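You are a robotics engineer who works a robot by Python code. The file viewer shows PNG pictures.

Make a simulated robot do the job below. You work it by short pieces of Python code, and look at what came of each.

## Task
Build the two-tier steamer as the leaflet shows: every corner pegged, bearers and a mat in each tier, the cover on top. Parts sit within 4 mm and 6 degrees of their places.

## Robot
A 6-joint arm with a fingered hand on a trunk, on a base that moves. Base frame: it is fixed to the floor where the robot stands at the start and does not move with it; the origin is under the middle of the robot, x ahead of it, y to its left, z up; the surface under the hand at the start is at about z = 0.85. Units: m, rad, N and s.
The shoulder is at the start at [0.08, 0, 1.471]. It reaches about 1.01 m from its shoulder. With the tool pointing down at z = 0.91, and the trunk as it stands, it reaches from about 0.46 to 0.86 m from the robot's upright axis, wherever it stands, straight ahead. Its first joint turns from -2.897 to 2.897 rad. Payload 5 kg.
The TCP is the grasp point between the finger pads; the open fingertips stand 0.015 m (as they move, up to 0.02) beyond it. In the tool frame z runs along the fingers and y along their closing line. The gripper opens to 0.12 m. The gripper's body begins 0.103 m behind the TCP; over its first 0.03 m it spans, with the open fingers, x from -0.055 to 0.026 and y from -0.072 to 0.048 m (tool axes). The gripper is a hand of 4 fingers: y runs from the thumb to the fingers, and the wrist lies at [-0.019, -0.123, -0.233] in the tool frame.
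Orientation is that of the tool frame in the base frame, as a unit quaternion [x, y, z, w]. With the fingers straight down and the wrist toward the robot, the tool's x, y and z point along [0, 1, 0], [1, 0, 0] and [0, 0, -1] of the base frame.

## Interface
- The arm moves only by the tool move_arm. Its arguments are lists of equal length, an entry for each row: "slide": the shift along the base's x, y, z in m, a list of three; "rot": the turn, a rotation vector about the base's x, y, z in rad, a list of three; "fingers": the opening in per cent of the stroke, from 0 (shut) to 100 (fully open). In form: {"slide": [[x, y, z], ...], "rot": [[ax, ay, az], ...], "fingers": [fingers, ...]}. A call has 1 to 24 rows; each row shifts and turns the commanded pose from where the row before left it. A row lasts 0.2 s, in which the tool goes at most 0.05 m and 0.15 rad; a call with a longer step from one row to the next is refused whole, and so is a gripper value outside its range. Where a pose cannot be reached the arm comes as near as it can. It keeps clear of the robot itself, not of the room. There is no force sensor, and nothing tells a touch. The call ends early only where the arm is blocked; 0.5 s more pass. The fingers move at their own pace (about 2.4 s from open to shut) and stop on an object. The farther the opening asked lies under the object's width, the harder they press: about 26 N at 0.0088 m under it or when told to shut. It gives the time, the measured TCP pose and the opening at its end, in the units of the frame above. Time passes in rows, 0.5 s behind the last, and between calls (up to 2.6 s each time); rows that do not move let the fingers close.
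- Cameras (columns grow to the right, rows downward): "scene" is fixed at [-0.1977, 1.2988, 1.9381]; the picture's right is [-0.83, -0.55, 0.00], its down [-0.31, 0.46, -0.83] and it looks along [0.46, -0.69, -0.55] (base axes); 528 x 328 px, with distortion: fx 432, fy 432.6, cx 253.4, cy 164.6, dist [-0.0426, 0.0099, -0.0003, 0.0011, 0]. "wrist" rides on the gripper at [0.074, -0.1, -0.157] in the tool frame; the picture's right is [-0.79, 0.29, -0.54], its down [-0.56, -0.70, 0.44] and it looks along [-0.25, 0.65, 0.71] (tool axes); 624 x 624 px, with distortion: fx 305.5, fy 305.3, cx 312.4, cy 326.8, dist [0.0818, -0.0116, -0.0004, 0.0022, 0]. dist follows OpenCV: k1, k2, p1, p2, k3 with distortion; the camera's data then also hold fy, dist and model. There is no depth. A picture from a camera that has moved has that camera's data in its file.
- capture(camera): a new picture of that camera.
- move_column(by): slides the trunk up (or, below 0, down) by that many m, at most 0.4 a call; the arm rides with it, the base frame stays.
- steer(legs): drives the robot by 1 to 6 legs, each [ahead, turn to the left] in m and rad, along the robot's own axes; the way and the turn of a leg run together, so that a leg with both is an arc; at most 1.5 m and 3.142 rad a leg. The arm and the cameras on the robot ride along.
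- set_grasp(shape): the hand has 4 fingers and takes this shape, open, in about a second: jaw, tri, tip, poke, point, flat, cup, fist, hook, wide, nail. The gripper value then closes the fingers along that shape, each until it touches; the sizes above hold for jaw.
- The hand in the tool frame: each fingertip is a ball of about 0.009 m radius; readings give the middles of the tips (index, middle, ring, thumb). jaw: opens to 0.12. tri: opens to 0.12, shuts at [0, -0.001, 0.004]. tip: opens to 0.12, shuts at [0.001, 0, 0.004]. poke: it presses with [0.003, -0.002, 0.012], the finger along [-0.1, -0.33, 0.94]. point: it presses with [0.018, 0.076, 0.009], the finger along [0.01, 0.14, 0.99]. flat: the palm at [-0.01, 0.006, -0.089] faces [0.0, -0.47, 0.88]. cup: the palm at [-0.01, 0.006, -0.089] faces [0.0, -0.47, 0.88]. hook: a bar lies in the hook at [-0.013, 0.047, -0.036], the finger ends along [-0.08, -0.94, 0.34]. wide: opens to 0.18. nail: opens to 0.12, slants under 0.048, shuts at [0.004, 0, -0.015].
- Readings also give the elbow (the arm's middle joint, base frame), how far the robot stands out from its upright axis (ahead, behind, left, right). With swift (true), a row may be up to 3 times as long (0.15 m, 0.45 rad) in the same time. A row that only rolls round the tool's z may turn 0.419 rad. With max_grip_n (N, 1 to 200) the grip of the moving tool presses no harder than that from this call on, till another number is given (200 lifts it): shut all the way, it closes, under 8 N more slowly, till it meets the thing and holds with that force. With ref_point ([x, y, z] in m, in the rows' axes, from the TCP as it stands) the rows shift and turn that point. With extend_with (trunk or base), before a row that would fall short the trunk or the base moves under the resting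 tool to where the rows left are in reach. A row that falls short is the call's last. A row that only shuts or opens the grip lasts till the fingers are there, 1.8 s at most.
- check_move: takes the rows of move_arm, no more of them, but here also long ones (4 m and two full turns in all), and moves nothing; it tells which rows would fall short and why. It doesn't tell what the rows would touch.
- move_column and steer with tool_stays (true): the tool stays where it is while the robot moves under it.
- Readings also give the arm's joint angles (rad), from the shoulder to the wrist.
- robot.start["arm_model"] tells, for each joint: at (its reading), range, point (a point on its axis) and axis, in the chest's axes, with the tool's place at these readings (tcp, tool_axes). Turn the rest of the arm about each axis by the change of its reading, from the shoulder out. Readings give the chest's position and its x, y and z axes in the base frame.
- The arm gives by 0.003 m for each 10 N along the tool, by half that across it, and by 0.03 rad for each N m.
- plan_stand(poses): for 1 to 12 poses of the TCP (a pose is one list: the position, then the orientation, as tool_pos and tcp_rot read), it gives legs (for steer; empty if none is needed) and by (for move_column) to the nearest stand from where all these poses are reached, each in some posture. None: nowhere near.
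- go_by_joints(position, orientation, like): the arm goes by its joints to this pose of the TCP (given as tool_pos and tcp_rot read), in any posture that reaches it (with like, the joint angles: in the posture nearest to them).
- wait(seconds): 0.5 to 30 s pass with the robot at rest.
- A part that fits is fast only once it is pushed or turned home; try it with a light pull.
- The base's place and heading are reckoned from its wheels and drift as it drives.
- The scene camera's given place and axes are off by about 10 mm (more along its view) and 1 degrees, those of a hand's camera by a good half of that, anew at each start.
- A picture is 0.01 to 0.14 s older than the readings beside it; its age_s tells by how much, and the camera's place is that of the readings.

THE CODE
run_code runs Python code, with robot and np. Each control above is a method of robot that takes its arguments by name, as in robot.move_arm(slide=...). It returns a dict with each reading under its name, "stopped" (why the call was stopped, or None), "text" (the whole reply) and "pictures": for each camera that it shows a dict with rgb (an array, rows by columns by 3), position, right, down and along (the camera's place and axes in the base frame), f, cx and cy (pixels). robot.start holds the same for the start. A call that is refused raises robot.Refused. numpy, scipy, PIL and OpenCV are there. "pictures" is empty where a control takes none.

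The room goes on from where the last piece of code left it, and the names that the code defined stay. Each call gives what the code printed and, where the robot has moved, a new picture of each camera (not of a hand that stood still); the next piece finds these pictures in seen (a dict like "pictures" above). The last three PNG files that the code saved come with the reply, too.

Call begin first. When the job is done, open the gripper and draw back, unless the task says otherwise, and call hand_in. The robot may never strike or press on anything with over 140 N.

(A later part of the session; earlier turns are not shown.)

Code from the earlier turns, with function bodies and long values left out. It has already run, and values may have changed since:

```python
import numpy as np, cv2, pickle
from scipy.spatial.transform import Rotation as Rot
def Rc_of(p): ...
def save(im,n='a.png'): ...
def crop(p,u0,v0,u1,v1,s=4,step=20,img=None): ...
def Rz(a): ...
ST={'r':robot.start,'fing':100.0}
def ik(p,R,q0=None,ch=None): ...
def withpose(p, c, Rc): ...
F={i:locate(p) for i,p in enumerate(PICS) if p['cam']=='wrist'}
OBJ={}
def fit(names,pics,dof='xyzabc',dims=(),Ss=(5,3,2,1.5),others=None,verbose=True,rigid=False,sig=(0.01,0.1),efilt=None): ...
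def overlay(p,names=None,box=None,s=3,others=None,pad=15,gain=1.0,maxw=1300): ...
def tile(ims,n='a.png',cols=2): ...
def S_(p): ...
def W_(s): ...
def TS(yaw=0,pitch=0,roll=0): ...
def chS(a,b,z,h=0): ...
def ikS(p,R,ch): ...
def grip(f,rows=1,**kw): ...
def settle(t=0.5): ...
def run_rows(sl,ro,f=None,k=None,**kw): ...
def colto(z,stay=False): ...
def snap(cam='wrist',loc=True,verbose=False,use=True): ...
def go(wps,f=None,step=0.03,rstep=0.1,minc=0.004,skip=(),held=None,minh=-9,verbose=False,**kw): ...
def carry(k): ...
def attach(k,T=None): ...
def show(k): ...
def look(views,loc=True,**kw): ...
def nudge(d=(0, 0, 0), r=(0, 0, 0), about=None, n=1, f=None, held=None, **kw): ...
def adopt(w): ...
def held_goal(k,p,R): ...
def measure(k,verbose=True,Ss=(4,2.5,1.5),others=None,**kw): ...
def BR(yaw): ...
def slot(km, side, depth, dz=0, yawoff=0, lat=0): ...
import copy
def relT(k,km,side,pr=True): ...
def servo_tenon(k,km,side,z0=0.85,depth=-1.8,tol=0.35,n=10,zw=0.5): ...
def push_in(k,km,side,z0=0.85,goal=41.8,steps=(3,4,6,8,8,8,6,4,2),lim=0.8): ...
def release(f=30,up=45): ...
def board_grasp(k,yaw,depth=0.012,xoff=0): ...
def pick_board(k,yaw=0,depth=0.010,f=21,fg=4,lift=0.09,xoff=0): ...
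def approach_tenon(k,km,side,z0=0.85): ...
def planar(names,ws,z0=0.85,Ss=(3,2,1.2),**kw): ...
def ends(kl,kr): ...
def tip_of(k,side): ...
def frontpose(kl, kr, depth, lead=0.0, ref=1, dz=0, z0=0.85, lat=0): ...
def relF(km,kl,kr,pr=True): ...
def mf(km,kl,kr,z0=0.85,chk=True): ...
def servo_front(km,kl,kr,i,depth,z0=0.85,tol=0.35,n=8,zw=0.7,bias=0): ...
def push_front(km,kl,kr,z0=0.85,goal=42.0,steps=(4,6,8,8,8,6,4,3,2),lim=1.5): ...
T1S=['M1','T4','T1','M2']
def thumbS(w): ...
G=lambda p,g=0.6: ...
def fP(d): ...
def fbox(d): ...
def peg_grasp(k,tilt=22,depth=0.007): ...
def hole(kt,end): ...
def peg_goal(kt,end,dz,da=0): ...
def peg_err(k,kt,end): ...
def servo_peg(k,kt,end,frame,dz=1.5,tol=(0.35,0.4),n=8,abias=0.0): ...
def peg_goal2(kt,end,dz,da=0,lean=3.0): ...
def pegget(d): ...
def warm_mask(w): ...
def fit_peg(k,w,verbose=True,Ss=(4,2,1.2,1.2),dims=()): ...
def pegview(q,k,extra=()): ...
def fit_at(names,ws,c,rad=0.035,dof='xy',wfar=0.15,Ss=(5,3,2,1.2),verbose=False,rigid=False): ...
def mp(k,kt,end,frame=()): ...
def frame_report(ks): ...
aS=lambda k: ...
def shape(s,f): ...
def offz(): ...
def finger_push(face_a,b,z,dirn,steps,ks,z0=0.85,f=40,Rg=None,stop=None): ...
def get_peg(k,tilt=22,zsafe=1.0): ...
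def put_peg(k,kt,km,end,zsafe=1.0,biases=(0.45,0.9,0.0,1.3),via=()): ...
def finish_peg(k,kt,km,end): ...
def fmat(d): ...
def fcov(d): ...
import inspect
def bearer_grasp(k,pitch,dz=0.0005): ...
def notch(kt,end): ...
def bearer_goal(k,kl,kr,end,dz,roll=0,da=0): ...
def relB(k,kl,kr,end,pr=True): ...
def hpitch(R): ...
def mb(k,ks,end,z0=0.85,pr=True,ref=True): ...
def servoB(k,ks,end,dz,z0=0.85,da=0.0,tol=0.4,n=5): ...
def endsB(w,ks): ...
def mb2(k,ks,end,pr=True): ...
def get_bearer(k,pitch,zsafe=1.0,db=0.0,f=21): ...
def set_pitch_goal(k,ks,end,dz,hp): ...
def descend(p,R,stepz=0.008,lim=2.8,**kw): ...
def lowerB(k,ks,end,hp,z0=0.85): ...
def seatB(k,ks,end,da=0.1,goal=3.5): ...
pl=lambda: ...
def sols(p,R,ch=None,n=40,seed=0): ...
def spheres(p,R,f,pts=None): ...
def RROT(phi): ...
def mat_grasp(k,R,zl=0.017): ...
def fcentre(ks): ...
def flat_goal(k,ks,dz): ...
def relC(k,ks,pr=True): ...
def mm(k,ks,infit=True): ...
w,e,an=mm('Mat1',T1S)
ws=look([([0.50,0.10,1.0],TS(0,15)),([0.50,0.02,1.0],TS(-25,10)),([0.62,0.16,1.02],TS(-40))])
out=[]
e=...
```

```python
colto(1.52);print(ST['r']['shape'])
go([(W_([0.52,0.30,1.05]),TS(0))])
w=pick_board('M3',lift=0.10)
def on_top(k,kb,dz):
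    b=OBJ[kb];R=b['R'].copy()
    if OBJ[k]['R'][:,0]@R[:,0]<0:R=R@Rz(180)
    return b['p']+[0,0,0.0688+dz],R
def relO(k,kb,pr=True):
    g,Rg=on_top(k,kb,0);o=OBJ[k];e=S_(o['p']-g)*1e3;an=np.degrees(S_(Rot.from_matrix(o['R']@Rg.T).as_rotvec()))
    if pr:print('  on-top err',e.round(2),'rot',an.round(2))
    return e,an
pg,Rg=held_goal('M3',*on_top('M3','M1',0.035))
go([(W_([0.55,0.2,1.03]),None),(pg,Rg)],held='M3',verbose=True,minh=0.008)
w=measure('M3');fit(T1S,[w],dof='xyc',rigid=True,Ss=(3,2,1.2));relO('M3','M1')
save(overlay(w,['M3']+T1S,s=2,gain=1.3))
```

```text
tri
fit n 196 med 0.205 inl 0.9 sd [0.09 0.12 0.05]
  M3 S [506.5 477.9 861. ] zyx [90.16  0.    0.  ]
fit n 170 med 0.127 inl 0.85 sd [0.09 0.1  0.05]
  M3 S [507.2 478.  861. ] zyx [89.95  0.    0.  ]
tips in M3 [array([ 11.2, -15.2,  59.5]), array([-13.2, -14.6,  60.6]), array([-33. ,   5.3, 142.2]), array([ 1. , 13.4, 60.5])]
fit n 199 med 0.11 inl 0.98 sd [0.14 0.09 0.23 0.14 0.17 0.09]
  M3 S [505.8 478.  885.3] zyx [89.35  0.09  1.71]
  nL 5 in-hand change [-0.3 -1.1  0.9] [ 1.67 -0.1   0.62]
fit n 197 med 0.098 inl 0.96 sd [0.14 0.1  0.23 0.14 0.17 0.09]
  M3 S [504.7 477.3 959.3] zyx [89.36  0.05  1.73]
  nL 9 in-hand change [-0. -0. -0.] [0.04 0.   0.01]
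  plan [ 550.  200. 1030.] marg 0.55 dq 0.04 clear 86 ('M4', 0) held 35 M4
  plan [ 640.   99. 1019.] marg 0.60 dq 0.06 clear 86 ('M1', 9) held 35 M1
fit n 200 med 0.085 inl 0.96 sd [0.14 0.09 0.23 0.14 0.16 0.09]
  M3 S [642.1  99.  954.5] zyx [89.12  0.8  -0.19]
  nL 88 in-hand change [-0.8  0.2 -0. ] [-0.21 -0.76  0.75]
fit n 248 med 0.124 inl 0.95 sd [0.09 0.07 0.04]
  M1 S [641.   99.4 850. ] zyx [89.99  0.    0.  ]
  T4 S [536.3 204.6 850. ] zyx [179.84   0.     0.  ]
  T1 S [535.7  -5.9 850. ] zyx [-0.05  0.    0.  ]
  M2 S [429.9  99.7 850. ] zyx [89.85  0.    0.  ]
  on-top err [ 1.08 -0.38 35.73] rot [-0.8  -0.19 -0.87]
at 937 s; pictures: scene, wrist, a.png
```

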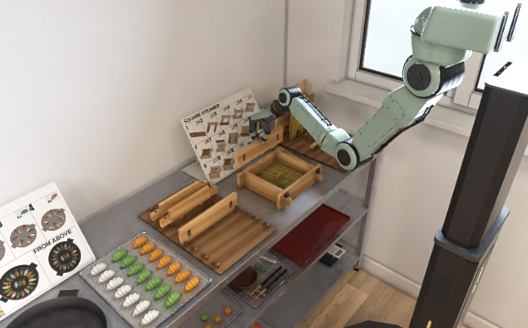

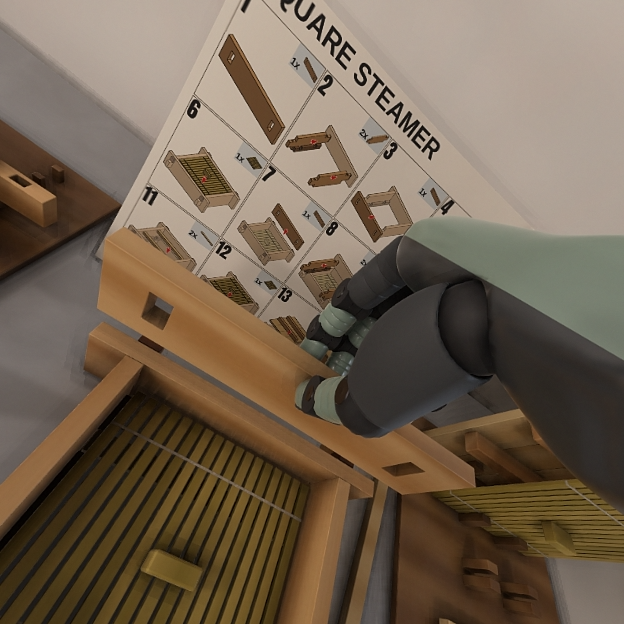

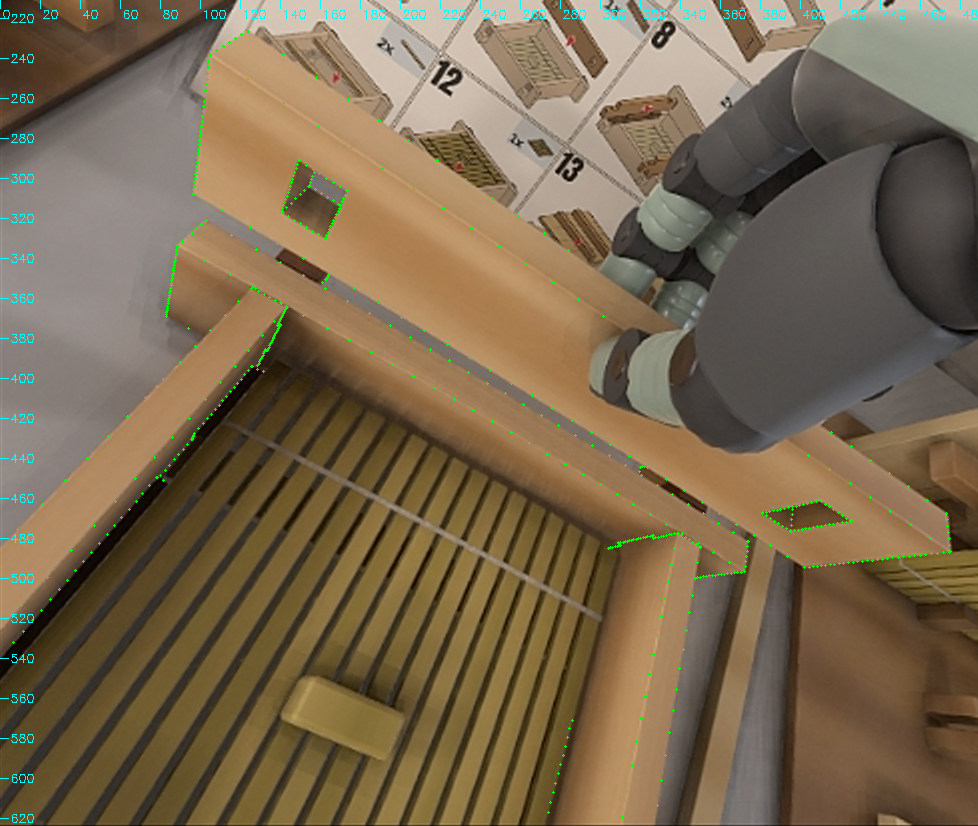

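```python
def mo(k,kb,ks):
    w=measure(k,verbose=False);b=OBJ[kb]['p'].copy();fit(ks,[w],dof='xyc',rigid=True,Ss=(3,2,1.2),verbose=False);print('nL',w['nL'],'frame d',(S_(OBJ[kb]['p']-b)*1e3).round(2),'offz',offz().round(1),end='')
    return (w,)+relO(k,kb)
def servoO(k,kb,ks,tgt,n=6,tol=(0.4,0.45,0.9),rt=(0.5,0.9,0.25)):
    for i in range(n):
        w,e,an=mo(k,kb,ks);e=e-tgt
        if (np.abs(e)<tol).all() and (np.abs(an)<rt).all():return True,w
        nudge(np.where(np.abs(e)>np.array(tol)*0.8,-e*0.9,0),np.where(np.abs(an)>np.array(rt)*0.8,-an*0.85,0),about=OBJ[k]['p'],held=k,n=2)
    return False,w
p,R=on_top('M3','M1',0.008);go([held_goal('M3',p+W_([-0.0008,0,0]),R)],held='M3',step=0.008)
ok,w=servoO('M3','M1',T1S,np.array([-0.8,0,2.5]));print(ok)
for i in range(3):
    w,e,an=mo('M3','M1',T1S)
    if e[2]<0.45:break
    nudge((0,0,-min(1.5,e[2]+0.3)),held='M3',n=2)
w,e,an=mo('M3','M1',T1S)
save(overlay(w,['M3']+T1S,s=2,gain=1.3))
```

```text
nL 91 frame d [0.02 0.03 0.  ] offz [-0.2  0.1  0.6]  on-top err [-0.69 -0.44  8.06] rot [-0.21 -0.05  0.22]
nL 93 frame d [ 0.01 -0.05  0.  ] offz [0.2 0.1 0.5]  on-top err [-1.64  0.91  2.34] rot [0.37 0.11 1.99]
nL 93 frame d [-0.06  0.08  0.  ] offz [0.2 0.4 0.3]  on-top err [-0.21 -0.09  3.19] rot [ 0.09 -0.36  0.14]
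nL 94 frame d [0.03 0.01 0.  ] offz [0.2 0.4 0.3]  on-top err [0.96 0.6  2.91] rot [ 0.48 -1.77  0.66]
nL 95 frame d [ 0.05 -0.02  0.  ] offz [0.2 0.4 0.5]  on-top err [-0.86  0.85  3.2 ] rot [ 0.66 -0.32  0.72]
nL 94 frame d [0.04 0.08 0.  ] offz [-0.2 -0.  -0.3]  on-top err [-1.13 -0.83  2.43] rot [-0.51  0.32 -1.86]
False
nL 92 frame d [-0.02 -0.09  0.  ] offz [0.2 0.5 0.2]  on-top err [-1.55  0.29  2.32] rot [ 0.36  0.68 -1.  ]
nL 93 frame d [-0.04  0.01  0.  ] offz [0.2 0.1 0.7]  on-top err [-1.04  0.03  1.77] rot [ 0.1   0.36 -0.89]
nL 93 frame d [0.01 0.04 0.  ] offz [-0.1  0.2 -0. ]  on-top err [-0.86  0.12  1.31] rot [-0.07 -0.21 -0.71]
nL 93 frame d [-0.07  0.01  0.  ] offz [-0.6  0.5  0. ]  on-top err [-0.88  0.15  1.33] rot [-0.08  0.08 -0.72]
at 950 s; pictures: scene, wrist, a.png
```

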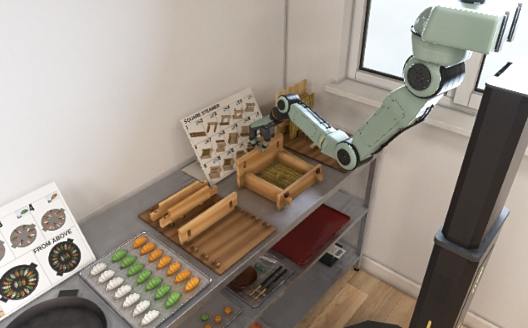

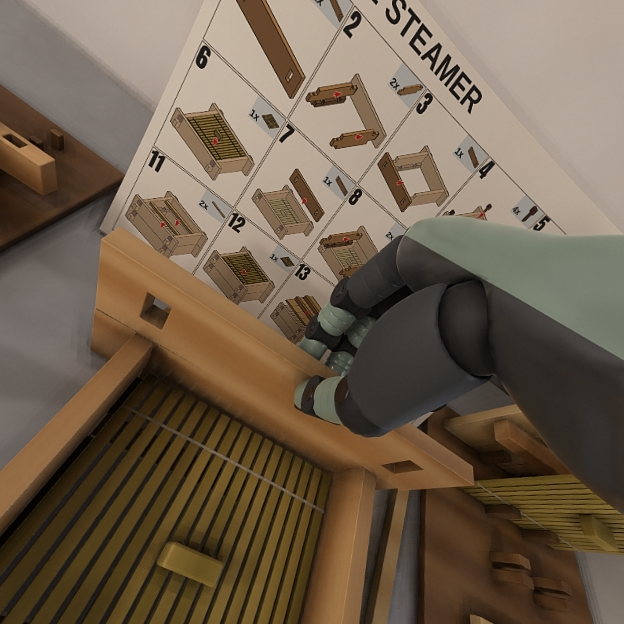

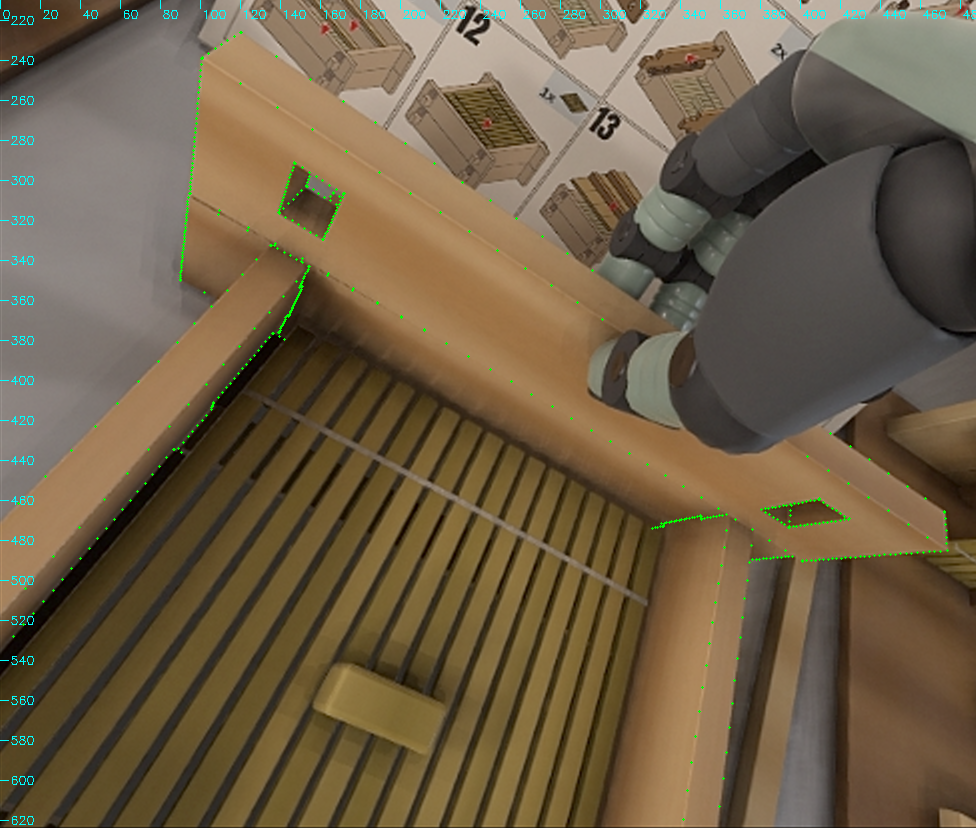

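```python
for i in range(5):
    if abs(an[2])<0.2:break
    nudge((0,0,0),(0,0,-np.clip(an[2],-0.5,0.5)),about=OBJ['M3']['p'],held='M3',n=2);w,e,an=mo('M3','M1',T1S)
print(e,an)
```

```text
nL 93 frame d [0.01 0.05 0.  ] offz [-0.6  0.3  0. ]  on-top err [-0.89  0.14  1.3 ] rot [-0.1   0.11 -0.72]
nL 92 frame d [ 0.09 -0.1   0.  ] offz [-0.3  0.2  0.4]  on-top err [-0.86  0.13  1.21] rot [-0.06  0.06 -0.7 ]
nL 92 frame d [0.   0.04 0.  ] offz [-0.2  0.1  0.7]  on-top err [-0.86  0.13  1.1 ] rot [-0.07  0.08 -0.69]
nL 91 frame d [-0.02  0.03  0.  ] offz [-0.4 -0.   0.3]  on-top err [-0.85  0.13  1.25] rot [-0.09  0.06 -0.7 ]
nL 91 frame d [ 0.02 -0.04  0.  ] offz [-0.4  0.4  0.3]  on-top err [-0.89  0.13  1.19] rot [-0.1   0.12 -0.71]
[-0.8944  0.1282  1.1878] [-0.1032  0.1204 -0.7083]
at 955 s; pictures: scene, wrist
```

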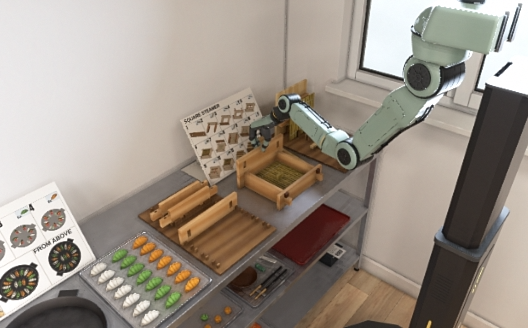

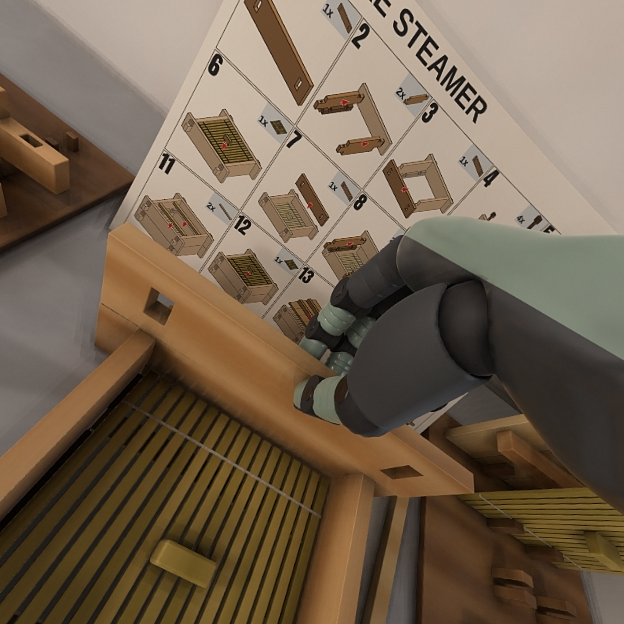

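```python
nudge((0,0,0),(0,0,-1.0),about=OBJ['M3']['p'],held='M3',n=2);w,e,an=mo('M3','M1',T1S)
for i in range(6):
    nudge((0,0,0.6),held='M3',n=2);w,e,an=mo('M3','M1',T1S)
    if an[2]>-0.3 or e[2]>2.0:break
```

```text
nL 93 frame d [-0.    0.05  0.  ] offz [-0.4  0.3  0.5]  on-top err [-0.91  0.14  1.21] rot [-0.09 -0.21 -0.71]
nL 93 frame d [-0.01 -0.02  0.  ] offz [-0.7  0.5  0. ]  on-top err [-0.91  0.12  1.24] rot [-0.06 -0.18 -0.68]
nL 93 frame d [ 0.03 -0.02  0.  ] offz [-0.7  0.7  0.1]  on-top err [-0.93  0.13  1.21] rot [-0.07 -0.18 -0.68]
nL 94 frame d [0.13 0.04 0.  ] offz [-0.6  0.1  0.3]  on-top err [-1.57  0.14  1.05] rot [-0.1   0.24 -0.32]
nL 96 frame d [ 0.04 -0.03  0.  ] offz [-0.4  0.1  0.3]  on-top err [-2.48 -0.23  1.4 ] rot [-0.12  1.39  1.28]
at 960 s; pictures: scene, wrist
```

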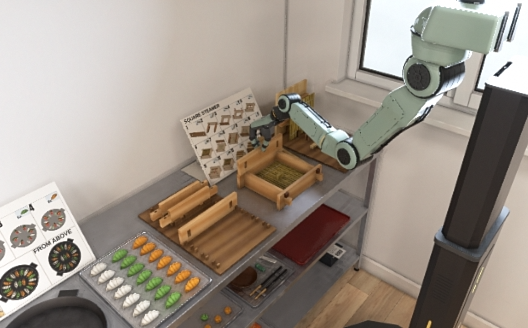

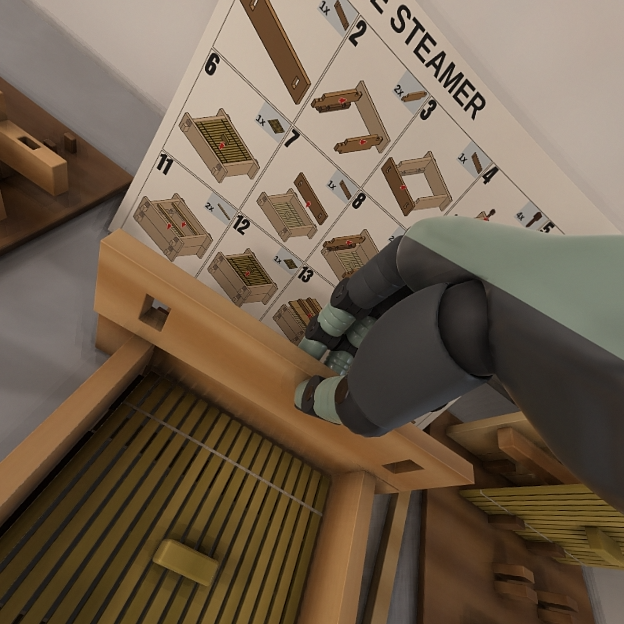

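```python
for i in range(8):
    if abs(an[2])<0.3 and abs(e[0]+0.8)<0.7:break
    nudge((np.clip((-0.8-e[0])*0.6,-1,1),0,0),(0,0,-np.clip(an[2]*0.5,-0.5,0.5)),about=OBJ['M3']['p'],held='M3',n=2);w,e,an=mo('M3','M1',T1S)
nudge((0,0,-1.5),held='M3',n=2);w,e,an=mo('M3','M1',T1S)
```

```text
nL 94 frame d [0.02 0.01 0.  ] offz [-0.1  0.2  0.1]  on-top err [-1.5   0.11  1.41] rot [-0.11  1.48  1.22]
nL 94 frame d [-0.03 -0.03  0.  ] offz [-0.7  0.6  0.6]  on-top err [-1.22 -0.83  1.81] rot [-0.19  2.08  1.38]
nL 95 frame d [-0.06 -0.11  0.  ] offz [0.1 0.3 0. ]  on-top err [-1.34 -0.02  1.4 ] rot [-0.11  1.89  1.02]
nL 92 frame d [0.17 0.02 0.  ] offz [ 0.3  0.7 -0. ]  on-top err [-0.77  0.08  1.33] rot [-0.1   2.25 -0.13]
nL 92 frame d [0.29 0.02 0.  ] offz [ 0.3  0.7 -0.1]  on-top err [-0.63  0.04  1.36] rot [-0.1   1.87 -0.14]
at 965 s; pictures: scene, wrist
```

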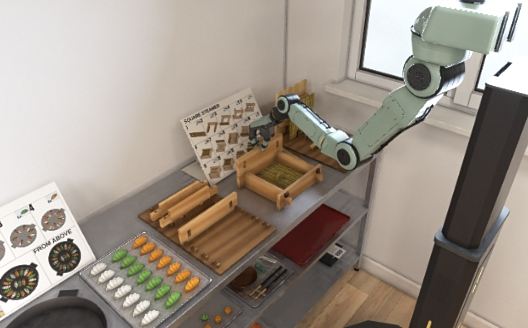

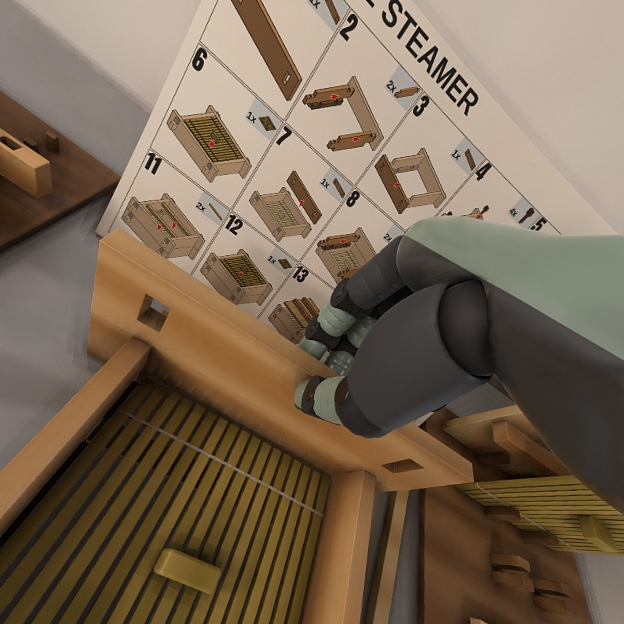

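```python
nudge((-1.5,0,0),held='M3',n=2);w,e,an=mo('M3','M1',T1S)
if abs(an[1])>0.7: nudge((-an[1]*0.9,0,0),held='M3',n=2);w,e,an=mo('M3','M1',T1S)
run_rows(np.zeros((7,3)),np.zeros((7,3)),[7,10,13,16,20,25,30],k=0);grip(30,2);nudge((0,0,30),n=5);nudge((-20,0,25),n=3);settle();w=snap();adopt(w)
fit('M3',[w],Ss=(3,2,1.2));relO('M3','M1')
ws=look([([0.52,0.10,1.05],TS(0,0)),([0.52,-0.03,1.05],TS(-15,0))]);fit('M3',ws+[w],Ss=(3,2,1.2));planar(T1S,ws);relO('M3','M1')
tile([overlay(q,['M3']+T1S,s=1.5,gain=1.3) for q in ws])
```

```text
nL 94 frame d [-0.39  0.02  0.  ] offz [-0.8  0.6  0.6]  on-top err [-0.76  0.07  1.22] rot [-0.09  0.77 -0.13]
nL 94 frame d [ 0.01 -0.01  0.  ] offz [-0.8  0.5  0.6]  on-top err [-0.77  0.08  1.24] rot [-0.08  0.75 -0.13]
fit n 159 med 0.084 inl 0.99 sd [0.26 0.12 0.41 0.21 0.35 0.12]
  M3 S [640.6  99.4 920. ] zyx [89.8   0.12  0.06]
  on-top err [-0.69  0.    1.17] rot [-0.11  0.06 -0.1 ]
fit n 397 med 0.099 inl 0.97 sd [0.2  0.08 0.22 0.12 0.25 0.08]
  M3 S [640.5  99.5 920. ] zyx [89.8   0.1   0.16]
fit n 679 med 0.121 inl 0.95 sd [0.46 0.35 0.47]
  M1 S [641.8  99.9 850. ] zyx [89.56  0.    0.  ]
  T4 S [536.2 204.7 850. ] zyx [179.88   0.     0.  ]
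  T1 S [535.7  -5.7 850. ] zyx [-0.06  0.    0.  ]
  M2 S [430.   99.7 850. ] zyx [89.86  0.    0.  ]
  on-top err [-1.21 -0.45  1.22] rot [-0.09  0.16  0.23]
at 978 s; pictures: scene, wrist, a.png
```

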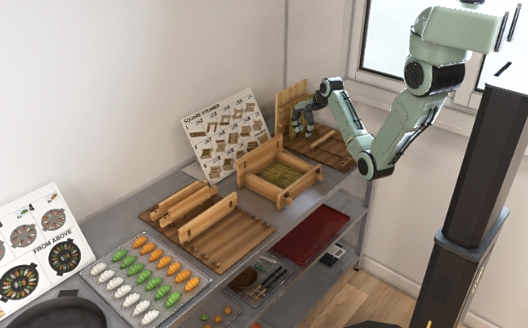

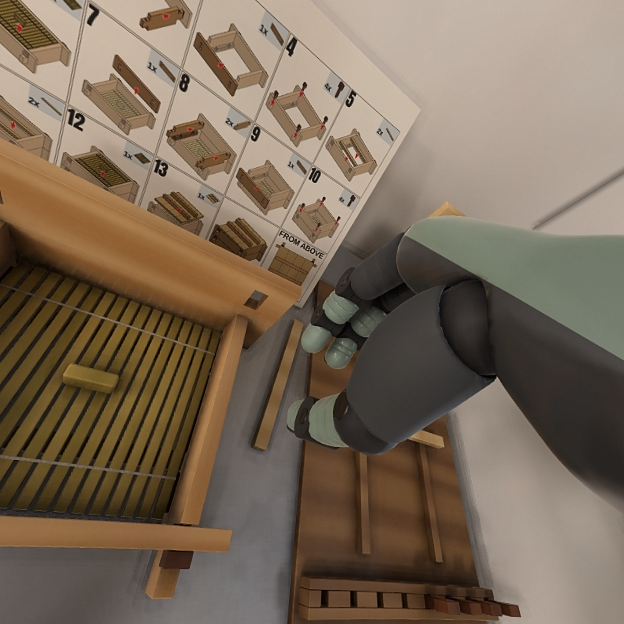

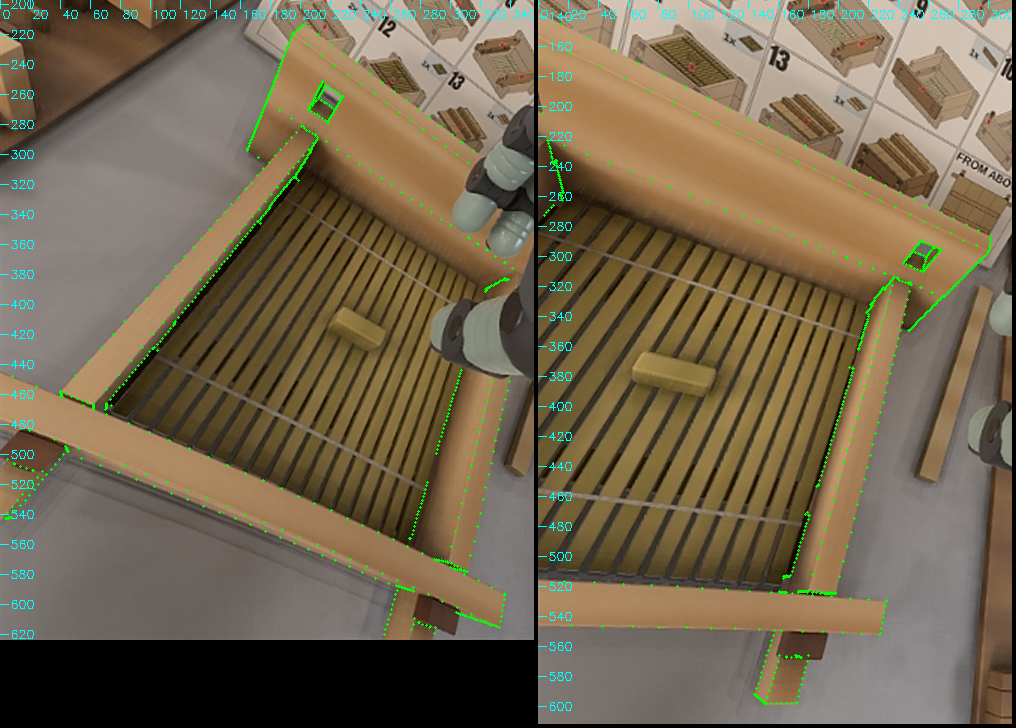

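```python
Z2=0.9200
OBJ['M1']['p']=W_([0.6411,0.0995,0.85]);OBJ['M1']['R']=BR(89.97);planar(['M3'],ws+[w],Z2)
go([(W_([0.50,0.15,1.07]),TS(0)),(W_([0.55,0.42,1.06]),TS(0))]);colto(1.46,stay=True)
gp,Rg=board_grasp('T2',0,0.010);print(ik(gp,Rg))
w=pick_board('T2',lift=0.10)
go([(W_([0.50,0.42,1.025]),None)],held='T2',verbose=True,minh=0.01);colto(1.555,stay=True)
go([(W_([0.47,0.0,1.015]),None),(W_([0.47,-0.005,1.01]),TS(-45)),(W_([0.475,-0.005,1.005]),TS(-90))],held='T2',verbose=True,minh=0.008,rstep=0.07)
w=measure('T2');fit('M3',[w],Ss=(3,2,1.2));relT('T2','M3',-1)
save(overlay(w,['T2','M3','T1'],s=2,gain=1.3))
```

```text
fit n 393 med 0.099 inl 0.96 sd [0.08 0.07 0.05]
  M3 S [640.7  99.5 920. ] zyx [89.83  0.    0.  ]
(array([-0.4362,  0.6745,  0.9698, -0.2876, -1.0605,  0.4898]), np.float64(0.934854627858036))
fit n 372 med 0.118 inl 0.97 sd [0.06 0.08 0.03]
  T2 S [669.1 478.3 860. ] zyx [90.01  0.    0.  ]
fit n 349 med 0.138 inl 0.96 sd [0.07 0.08 0.04]
  T2 S [668.2 478.1 860. ] zyx [90.06  0.    0.  ]
tips in T2 [array([ 12. , -13.2,  58.5]), array([-12.2, -13.6,  58.2]), array([-33.1,   4.4, 141. ]), array([ 0.5, 14.7, 59.5])]
fit n 362 med 0.17 inl 0.97 sd [0.14 0.08 0.21 0.12 0.21 0.07]
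  T2 S [668.4 477.  885.7] zyx [90.23  0.34  1.18]
  nL 27 in-hand change [-0.3 -1.1 -0.3] [ 1.11 -0.29 -0.21]
fit n 365 med 0.18 inl 0.97 sd [0.14 0.07 0.22 0.12 0.22 0.07]
  T2 S [666.7 477.9 960.7] zyx [90.3   0.34  1.18]
  nL 68 in-hand change [-0. -0. -0.] [ 0.07 -0.03 -0.02]
  plan [ 500.  420. 1025.] marg 0.39 dq 0.10 clear 81 ('M4', 9) held 32 M4
  plan [ 470.    0. 1015.] marg 0.61 dq 0.05 clear 82 ('T1', 9) held 34 T1
  plan [ 470.   -5. 1010.] marg 0.64 dq 0.10 clear 77 ('T1', 9) held 29 T1
  plan [ 475.   -5. 1005.] marg 0.29 dq 0.09 clear 72 ('T1', 9) held 19 M3
fit n 365 med 0.145 inl 0.97 sd [0.08 0.14 0.23 0.23 0.12 0.08]
  T2 S [475.7  -2.8 942.4] zyx [-0.16 -0.17  1.66]
  nL 2 in-hand change [ 0.7 -0.6  0.5] [0.63 0.69 0.22]
fit n 67 med 0.088 inl 0.99 sd [0.96 1.12 1.94 0.81 0.3  0.4 ]
  M3 S [640.3 101.3 921.8] zyx [90.07 -0.1  -0.18]
  tip depth -17.92 lat -0.31 z 21.35 | yaw -0.23 pitch 0.01 roll 1.55
at 1007 s; pictures: scene, wrist, a.png
```

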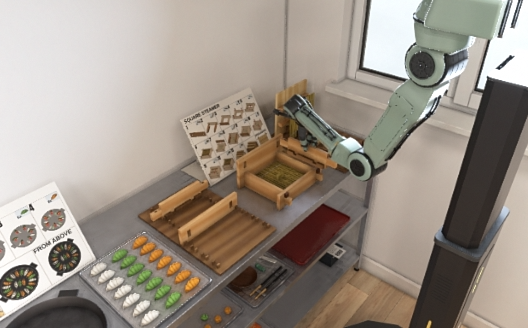

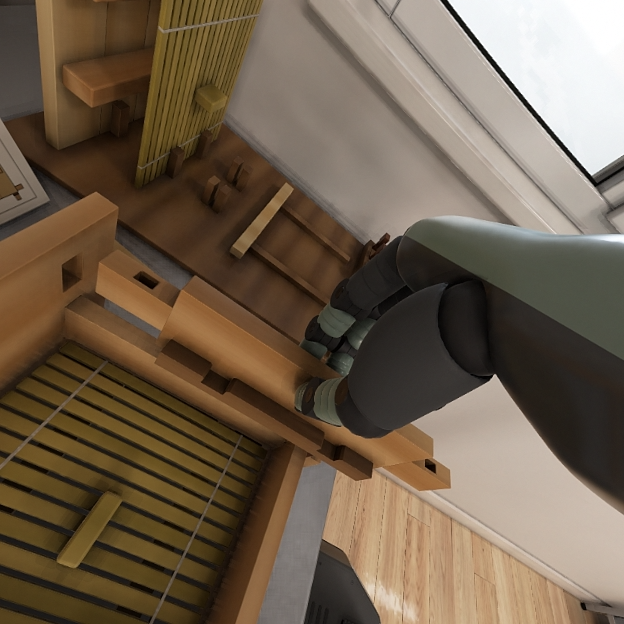

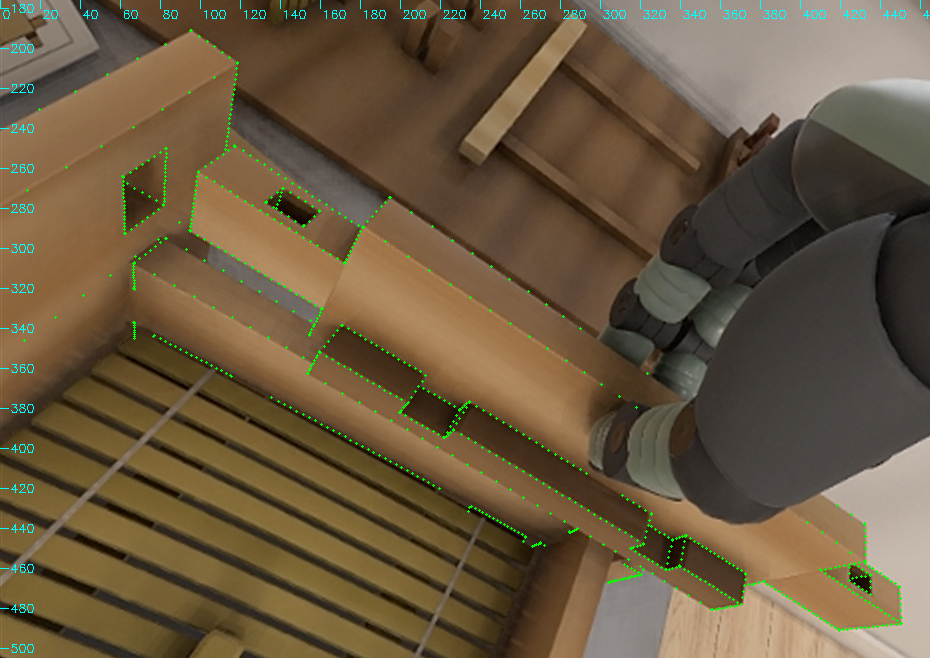

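```python
def setp(k,a,b,z,yaw): OBJ[k]['p']=W_([a*1e-3,b*1e-3,z*1e-3]);OBJ[k]['R']=BR(yaw)
setp('M3',640.7,99.5,920,89.83)
def recam(w,refs,Ss=(5,3,1.5),verbose=False):
    sv={k:(OBJ[k]['p'].copy(),OBJ[k]['R'].copy()) for k in refs}
    f=fit(refs,[w],dof='xyzabc',rigid=True,Ss=Ss,verbose=False,sig=(0.003,0.008))
    k=refs[0];dR=OBJ[k]['R']@sv[k][1].T;dt=OBJ[k]['p']-dR@sv[k][0]
    for n in refs:OBJ[n]['p'],OBJ[n]['R']=sv[n]
    q=withpose(w,dR.T@(w['position']-dt),dR.T@Rc_of(w).T);q['T'],q['TR']=dR.T@(w['T']-dt),dR.T@w['TR'];F[w['id']]=q
    if verbose:print('  recam',(S_(q['T']-w['T'])*1e3).round(2),np.degrees(S_(Rot.from_matrix(dR.T).as_rotvec())).round(2),'n',len(f),'med',np.median(np.abs(f)).round(2))
    return q
def measureF(k,refs,verbose=False):
    settle();w=snap();o=OBJ[k];o['p']=w['T']+w['TR']@o['hp'];o['R']=w['TR']@o['hR']
    fit(k,[w],Ss=(4,2.5,1.5),verbose=False);attach(k,(w['T'],w['TR']))
    if w['nL']<40:w=recam(w,refs,verbose=verbose)
    adopt(w);o['p']=w['T']+w['TR']@o['hp'];o['R']=w['TR']@o['hR'];return w
REF=['T1','M2','Mat1','M3','T4']
for i in range(2):
    w=measureF('T2',REF,True);show('T2');relT('T2','M3',-1)
def slot2(km,side,dep,dz,yawS=0.0):
    p,R=slot(km,side,dep);yo=yawS-(np.degrees(np.arctan2(*S_(OBJ[km]['R'][:,0])[[1,0]]))%180-90);p,R=slot(km,side,dep,yawoff=yo);p[2]=Z2+dz;return p,R
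for dz,dep in ((0.008,-0.010),(0.003,-0.007)):
    go([held_goal('T2',*slot2('M3',-1,dep,dz))],held='T2',step=0.006,k=0);w=measureF('T2',REF,True);show('T2');relT('T2','M3',-1)
save(overlay(w,['T2','M3','T1','M2','Mat1'],s=2,gain=1.3))
```

```text
recam [-1.36  0.22 -0.16] [-0.31 -0.27 -0.02] n 265 med 0.24
  T2 S [474.8  -3.  942.3] zyx [ 0.05 -0.59  1.26]
  tip depth -19.28 lat 1.83 z 23.76 | yaw 0.22 pitch -0.59 roll 1.26
  recam [-1.42  0.31 -0.15] [-0.37 -0.28 -0.01] n 266 med 0.24
  T2 S [475.   -3.  942.3] zyx [ 0.21 -0.84  1.02]
  tip depth -19.25 lat 2.31 z 24.37 | yaw 0.38 pitch -0.84 roll 1.02
  recam [-0.39  0.25 -0.38] [-0.13 -0.11 -0.03] n 278 med 0.2
  T2 S [484.3  -5.8 927.8] zyx [-0.38 -0.12  0.18]
  tip depth -9.45 lat -1.38 z 8.11 | yaw -0.21 pitch -0.12 roll 0.18
  recam [-0.03  0.68  0.39] [-0.26 -0.03  0.03] n 264 med 0.18
  T2 S [486.5  -5.8 922.6] zyx [ 0.06  0.32 -0.27]
  tip depth -7.02 lat -0.00 z 1.78 | yaw 0.23 pitch 0.32 roll -0.27
at 1011 s; pictures: scene, wrist, a.png
```

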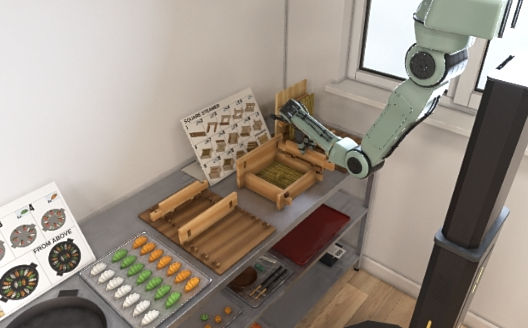

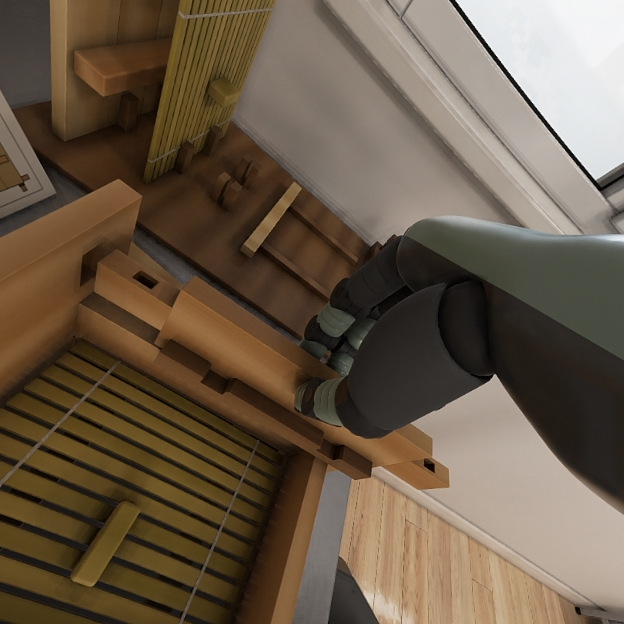

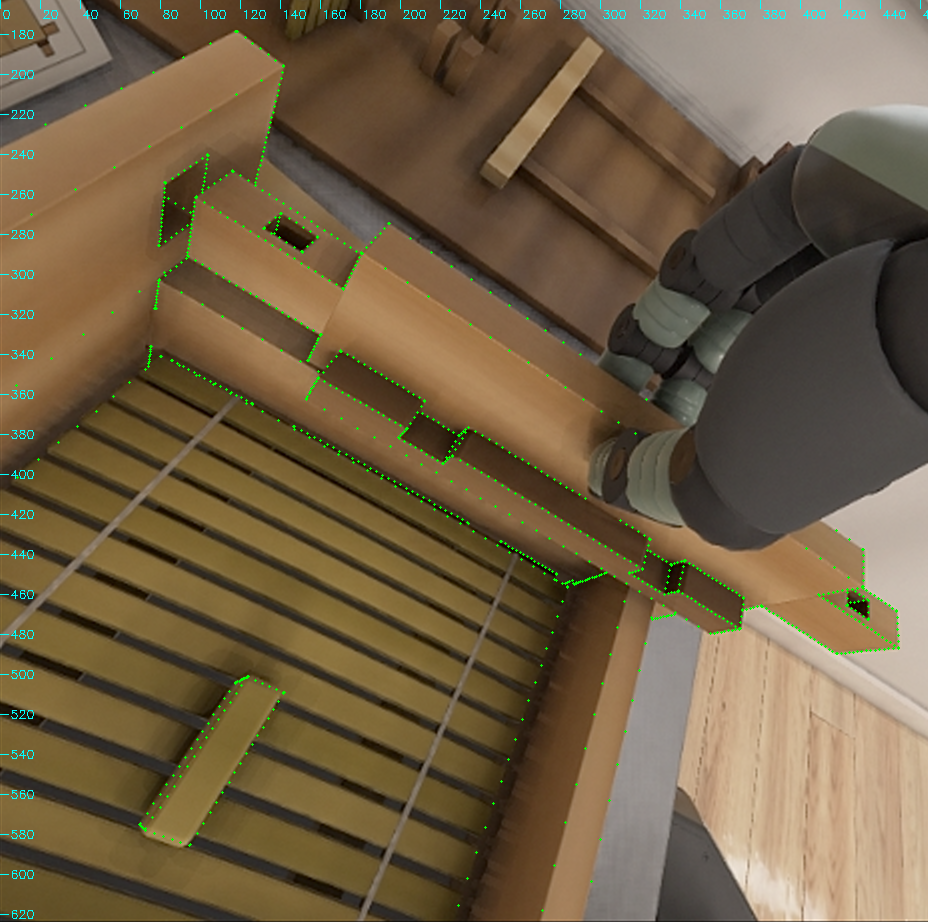

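```python
def mt2(k,km,side,refs):
    w=measureF(k,refs);b=OBJ[km]['p'].copy();sv=copy.deepcopy(OBJ[km])
    planar([km],[w],Z2,Ss=(3,1.5),verbose=False,sig=(0.001,0.003));dm=S_(OBJ[km]['p']-b)*1e3
    print('M d',dm.round(2)[:2],'T z %.2f'%(OBJ[k]['p'][2]*1e3-920),'offz',offz().round(1),end='');e,an=relT(k,km,side)
    s2=copy.deepcopy(OBJ[k]);c=OBJ[k]['p']+OBJ[k]['R']@[-side*0.14,0,0.035]
    planar([k,km],[w],Z2,verbose=False,near=(c,0.05,0.25),sig=(0.002,0.01));print('        on plane:',end='');e2,an2=relT(k,km,side)
    OBJ[k].update(s2);OBJ[km].update(sv);return w,e,an,e2
w,e,an,e2=mt2('T2','M3',-1,REF)
nudge((1.5,0,-2.5),held='T2',n=3);w,e,an,e2=mt2('T2','M3',-1,REF)
nudge((1.5,0,-0.6),held='T2',n=2);w,e,an,e2=mt2('T2','M3',-1,REF)
def tview(w,ks,box=(60,220,160,320)): tile([overlay(w,ks,s=6,gain=1.6,box=box),crop(w,*box,s=6,img=G(w))])
tview(w,['T2','M3'])
```

```text
M d [-0.15  0.39] T z 2.60 offz [-0.3 -0.7 -0.7]  tip depth -6.90 lat -0.42 z 1.84 | yaw 0.26 pitch 0.31 roll -0.23
        on plane:  tip depth -6.35 lat -1.44 z 0.00 | yaw 0.47 pitch 0.00 roll 0.00
M d [-0.35  0.49] T z 0.18 offz [-0.8 -0.7  0.3]  tip depth -5.44 lat -0.22 z -0.31 | yaw 0.28 pitch 0.20 roll -0.29
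        on plane:  tip depth -5.53 lat -0.00 z 0.00 | yaw 0.39 pitch 0.00 roll 0.00
M d [-0.17  0.29] T z 0.11 offz [-0.5 -0.3 -0.3]  tip depth -3.90 lat -0.17 z -0.01 | yaw 0.33 pitch 0.05 roll -0.28
        on plane:  tip depth -3.95 lat -0.11 z 0.00 | yaw 0.39 pitch 0.00 roll 0.00
at 1014 s; pictures: scene, wrist, a.png
```

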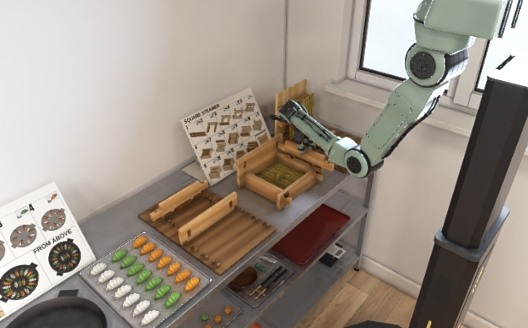

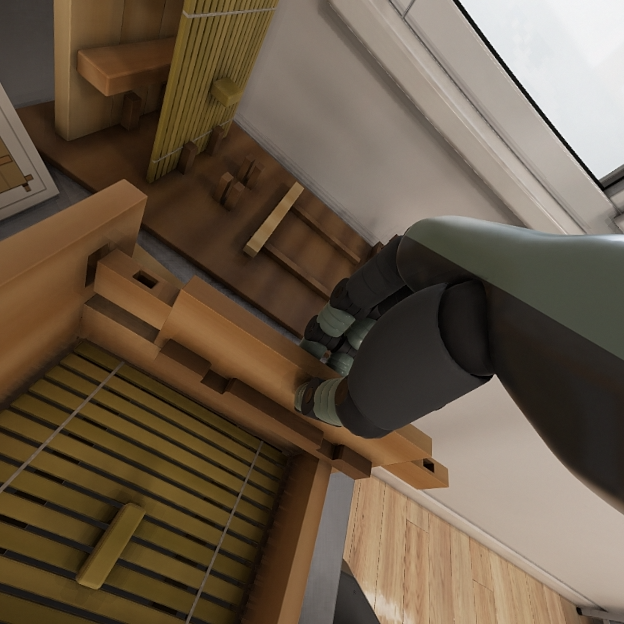

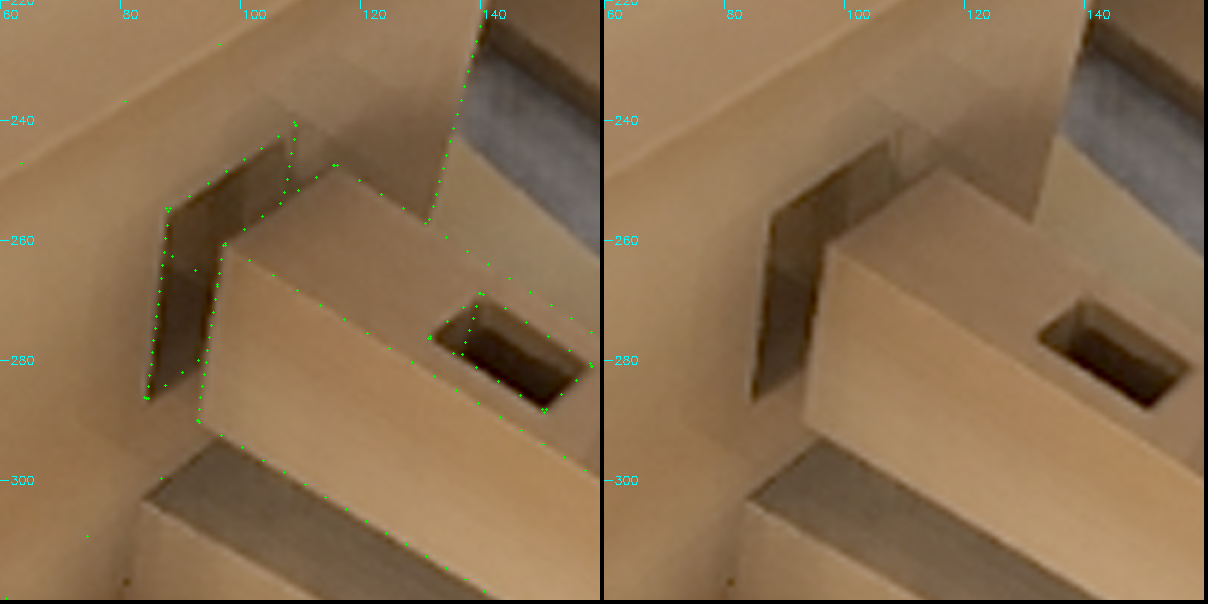

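```python
def push2(k,km,side,refs,goal=41.0,steps=(2,2,2,3,4,6,8,8,6,4,2,1),lim=0.9,latc=True):
    refs=[r for r in refs if r!=km];s=1 if S_(OBJ[km]['R'][:,0])[1]>0 else -1
    mp_=lambda:S_(OBJ[km]['p']+OBJ[km]['R']@[s*side*0.105,0,0.06])*1e3
    def meas():
        w=measureF(k,refs);fit(km,[w],Ss=(5,3,1.5),verbose=False,sig=(0.003,0.03));return w
    w=meas();m0=mp_();e,an=relT(k,km,side)
    for st in steps:
        d=min(st,goal-e[0])
        if d<0.4:break
        nudge((d,-0.6*e[1] if latc and abs(e[1])>0.5 and e[0]<10 else 0,0),held=k,n=max(2,int(d/1.5)))
        w=meas();dm=mp_()-m0;print('M moved',dm.round(2),'Tyaw %.2f b %.1f'%((np.degrees(np.arctan2(*S_(OBJ[k]['R'][:,0])[[1,0]]))+90)%180-90,S_(OBJ[k]['p'])[1]*1e3),end='');e,an=relT(k,km,side)
        if abs(dm[0])>lim:print('M gives');break
    show(k);show(km);return w
w=push2('T2','M3',-1,REF);tview(w,['T2','M3'],box=(90,220,220,350))
```

```text
tip depth -3.48 lat -0.73 z -1.01 | yaw 0.26 pitch 0.24 roll -0.09
M moved [-0.1  -0.09 -0.1 ] Tyaw -0.18 b -6.3  tip depth -2.18 lat -1.54 z -1.36 | yaw -0.13 pitch 0.55 roll -0.52
M moved [-0.12  0.23  0.13] Tyaw -0.34 b -5.6  tip depth 0.37 lat -1.41 z -1.41 | yaw -0.11 pitch 0.56 roll -0.01
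M moved [ 0.38 -1.05 -0.99] Tyaw -0.62 b -4.5  tip depth 1.57 lat 0.21 z -0.39 | yaw -0.66 pitch 0.29 roll -0.70
M moved [ 0.06 -0.65 -0.68] Tyaw -0.35 b -5.0  tip depth 4.48 lat 0.01 z -0.45 | yaw -0.29 pitch 0.47 roll -0.52
M moved [ 0.01 -0.84 -0.89] Tyaw -0.37 b -4.9  tip depth 8.75 lat 0.10 z -0.41 | yaw -0.32 pitch 0.34 roll -0.45
M moved [-0.17 -0.7  -0.51] Tyaw -0.34 b -5.1  tip depth 14.84 lat -0.13 z -0.68 | yaw -0.32 pitch 0.38 roll -0.46
M moved [-0.41 -0.57 -0.78] Tyaw -0.65 b -4.6  tip depth 23.06 lat -0.46 z -0.79 | yaw -0.56 pitch 0.22 roll -0.30
M moved [-0.72 -0.68 -0.52] Tyaw -0.41 b -5.2  tip depth 31.20 lat -0.53 z -0.63 | yaw -0.48 pitch -0.00 roll -1.10
M moved [-0.3   0.19  0.43] Tyaw -0.03 b -4.7  tip depth 37.67 lat 0.09 z 0.42 | yaw -0.42 pitch -0.76 roll -1.54
  off by [ 0.5 -0.6  0.7] [ 0.46  0.51 -0.23]
M moved [-0.61  1.42  1.3 ] Tyaw -0.09 b -4.2  tip depth 40.84 lat -0.50 z -0.12 | yaw -0.46 pitch -0.54 roll -1.53
  T2 S [532.9  -4.2 920.4] zyx [-0.09 -0.74 -1.47]
  M3 S [637.7 101.8 922.3] zyx [90.37 -0.06 -0.2 ]
at 1029 s; pictures: scene, wrist, a.png
```

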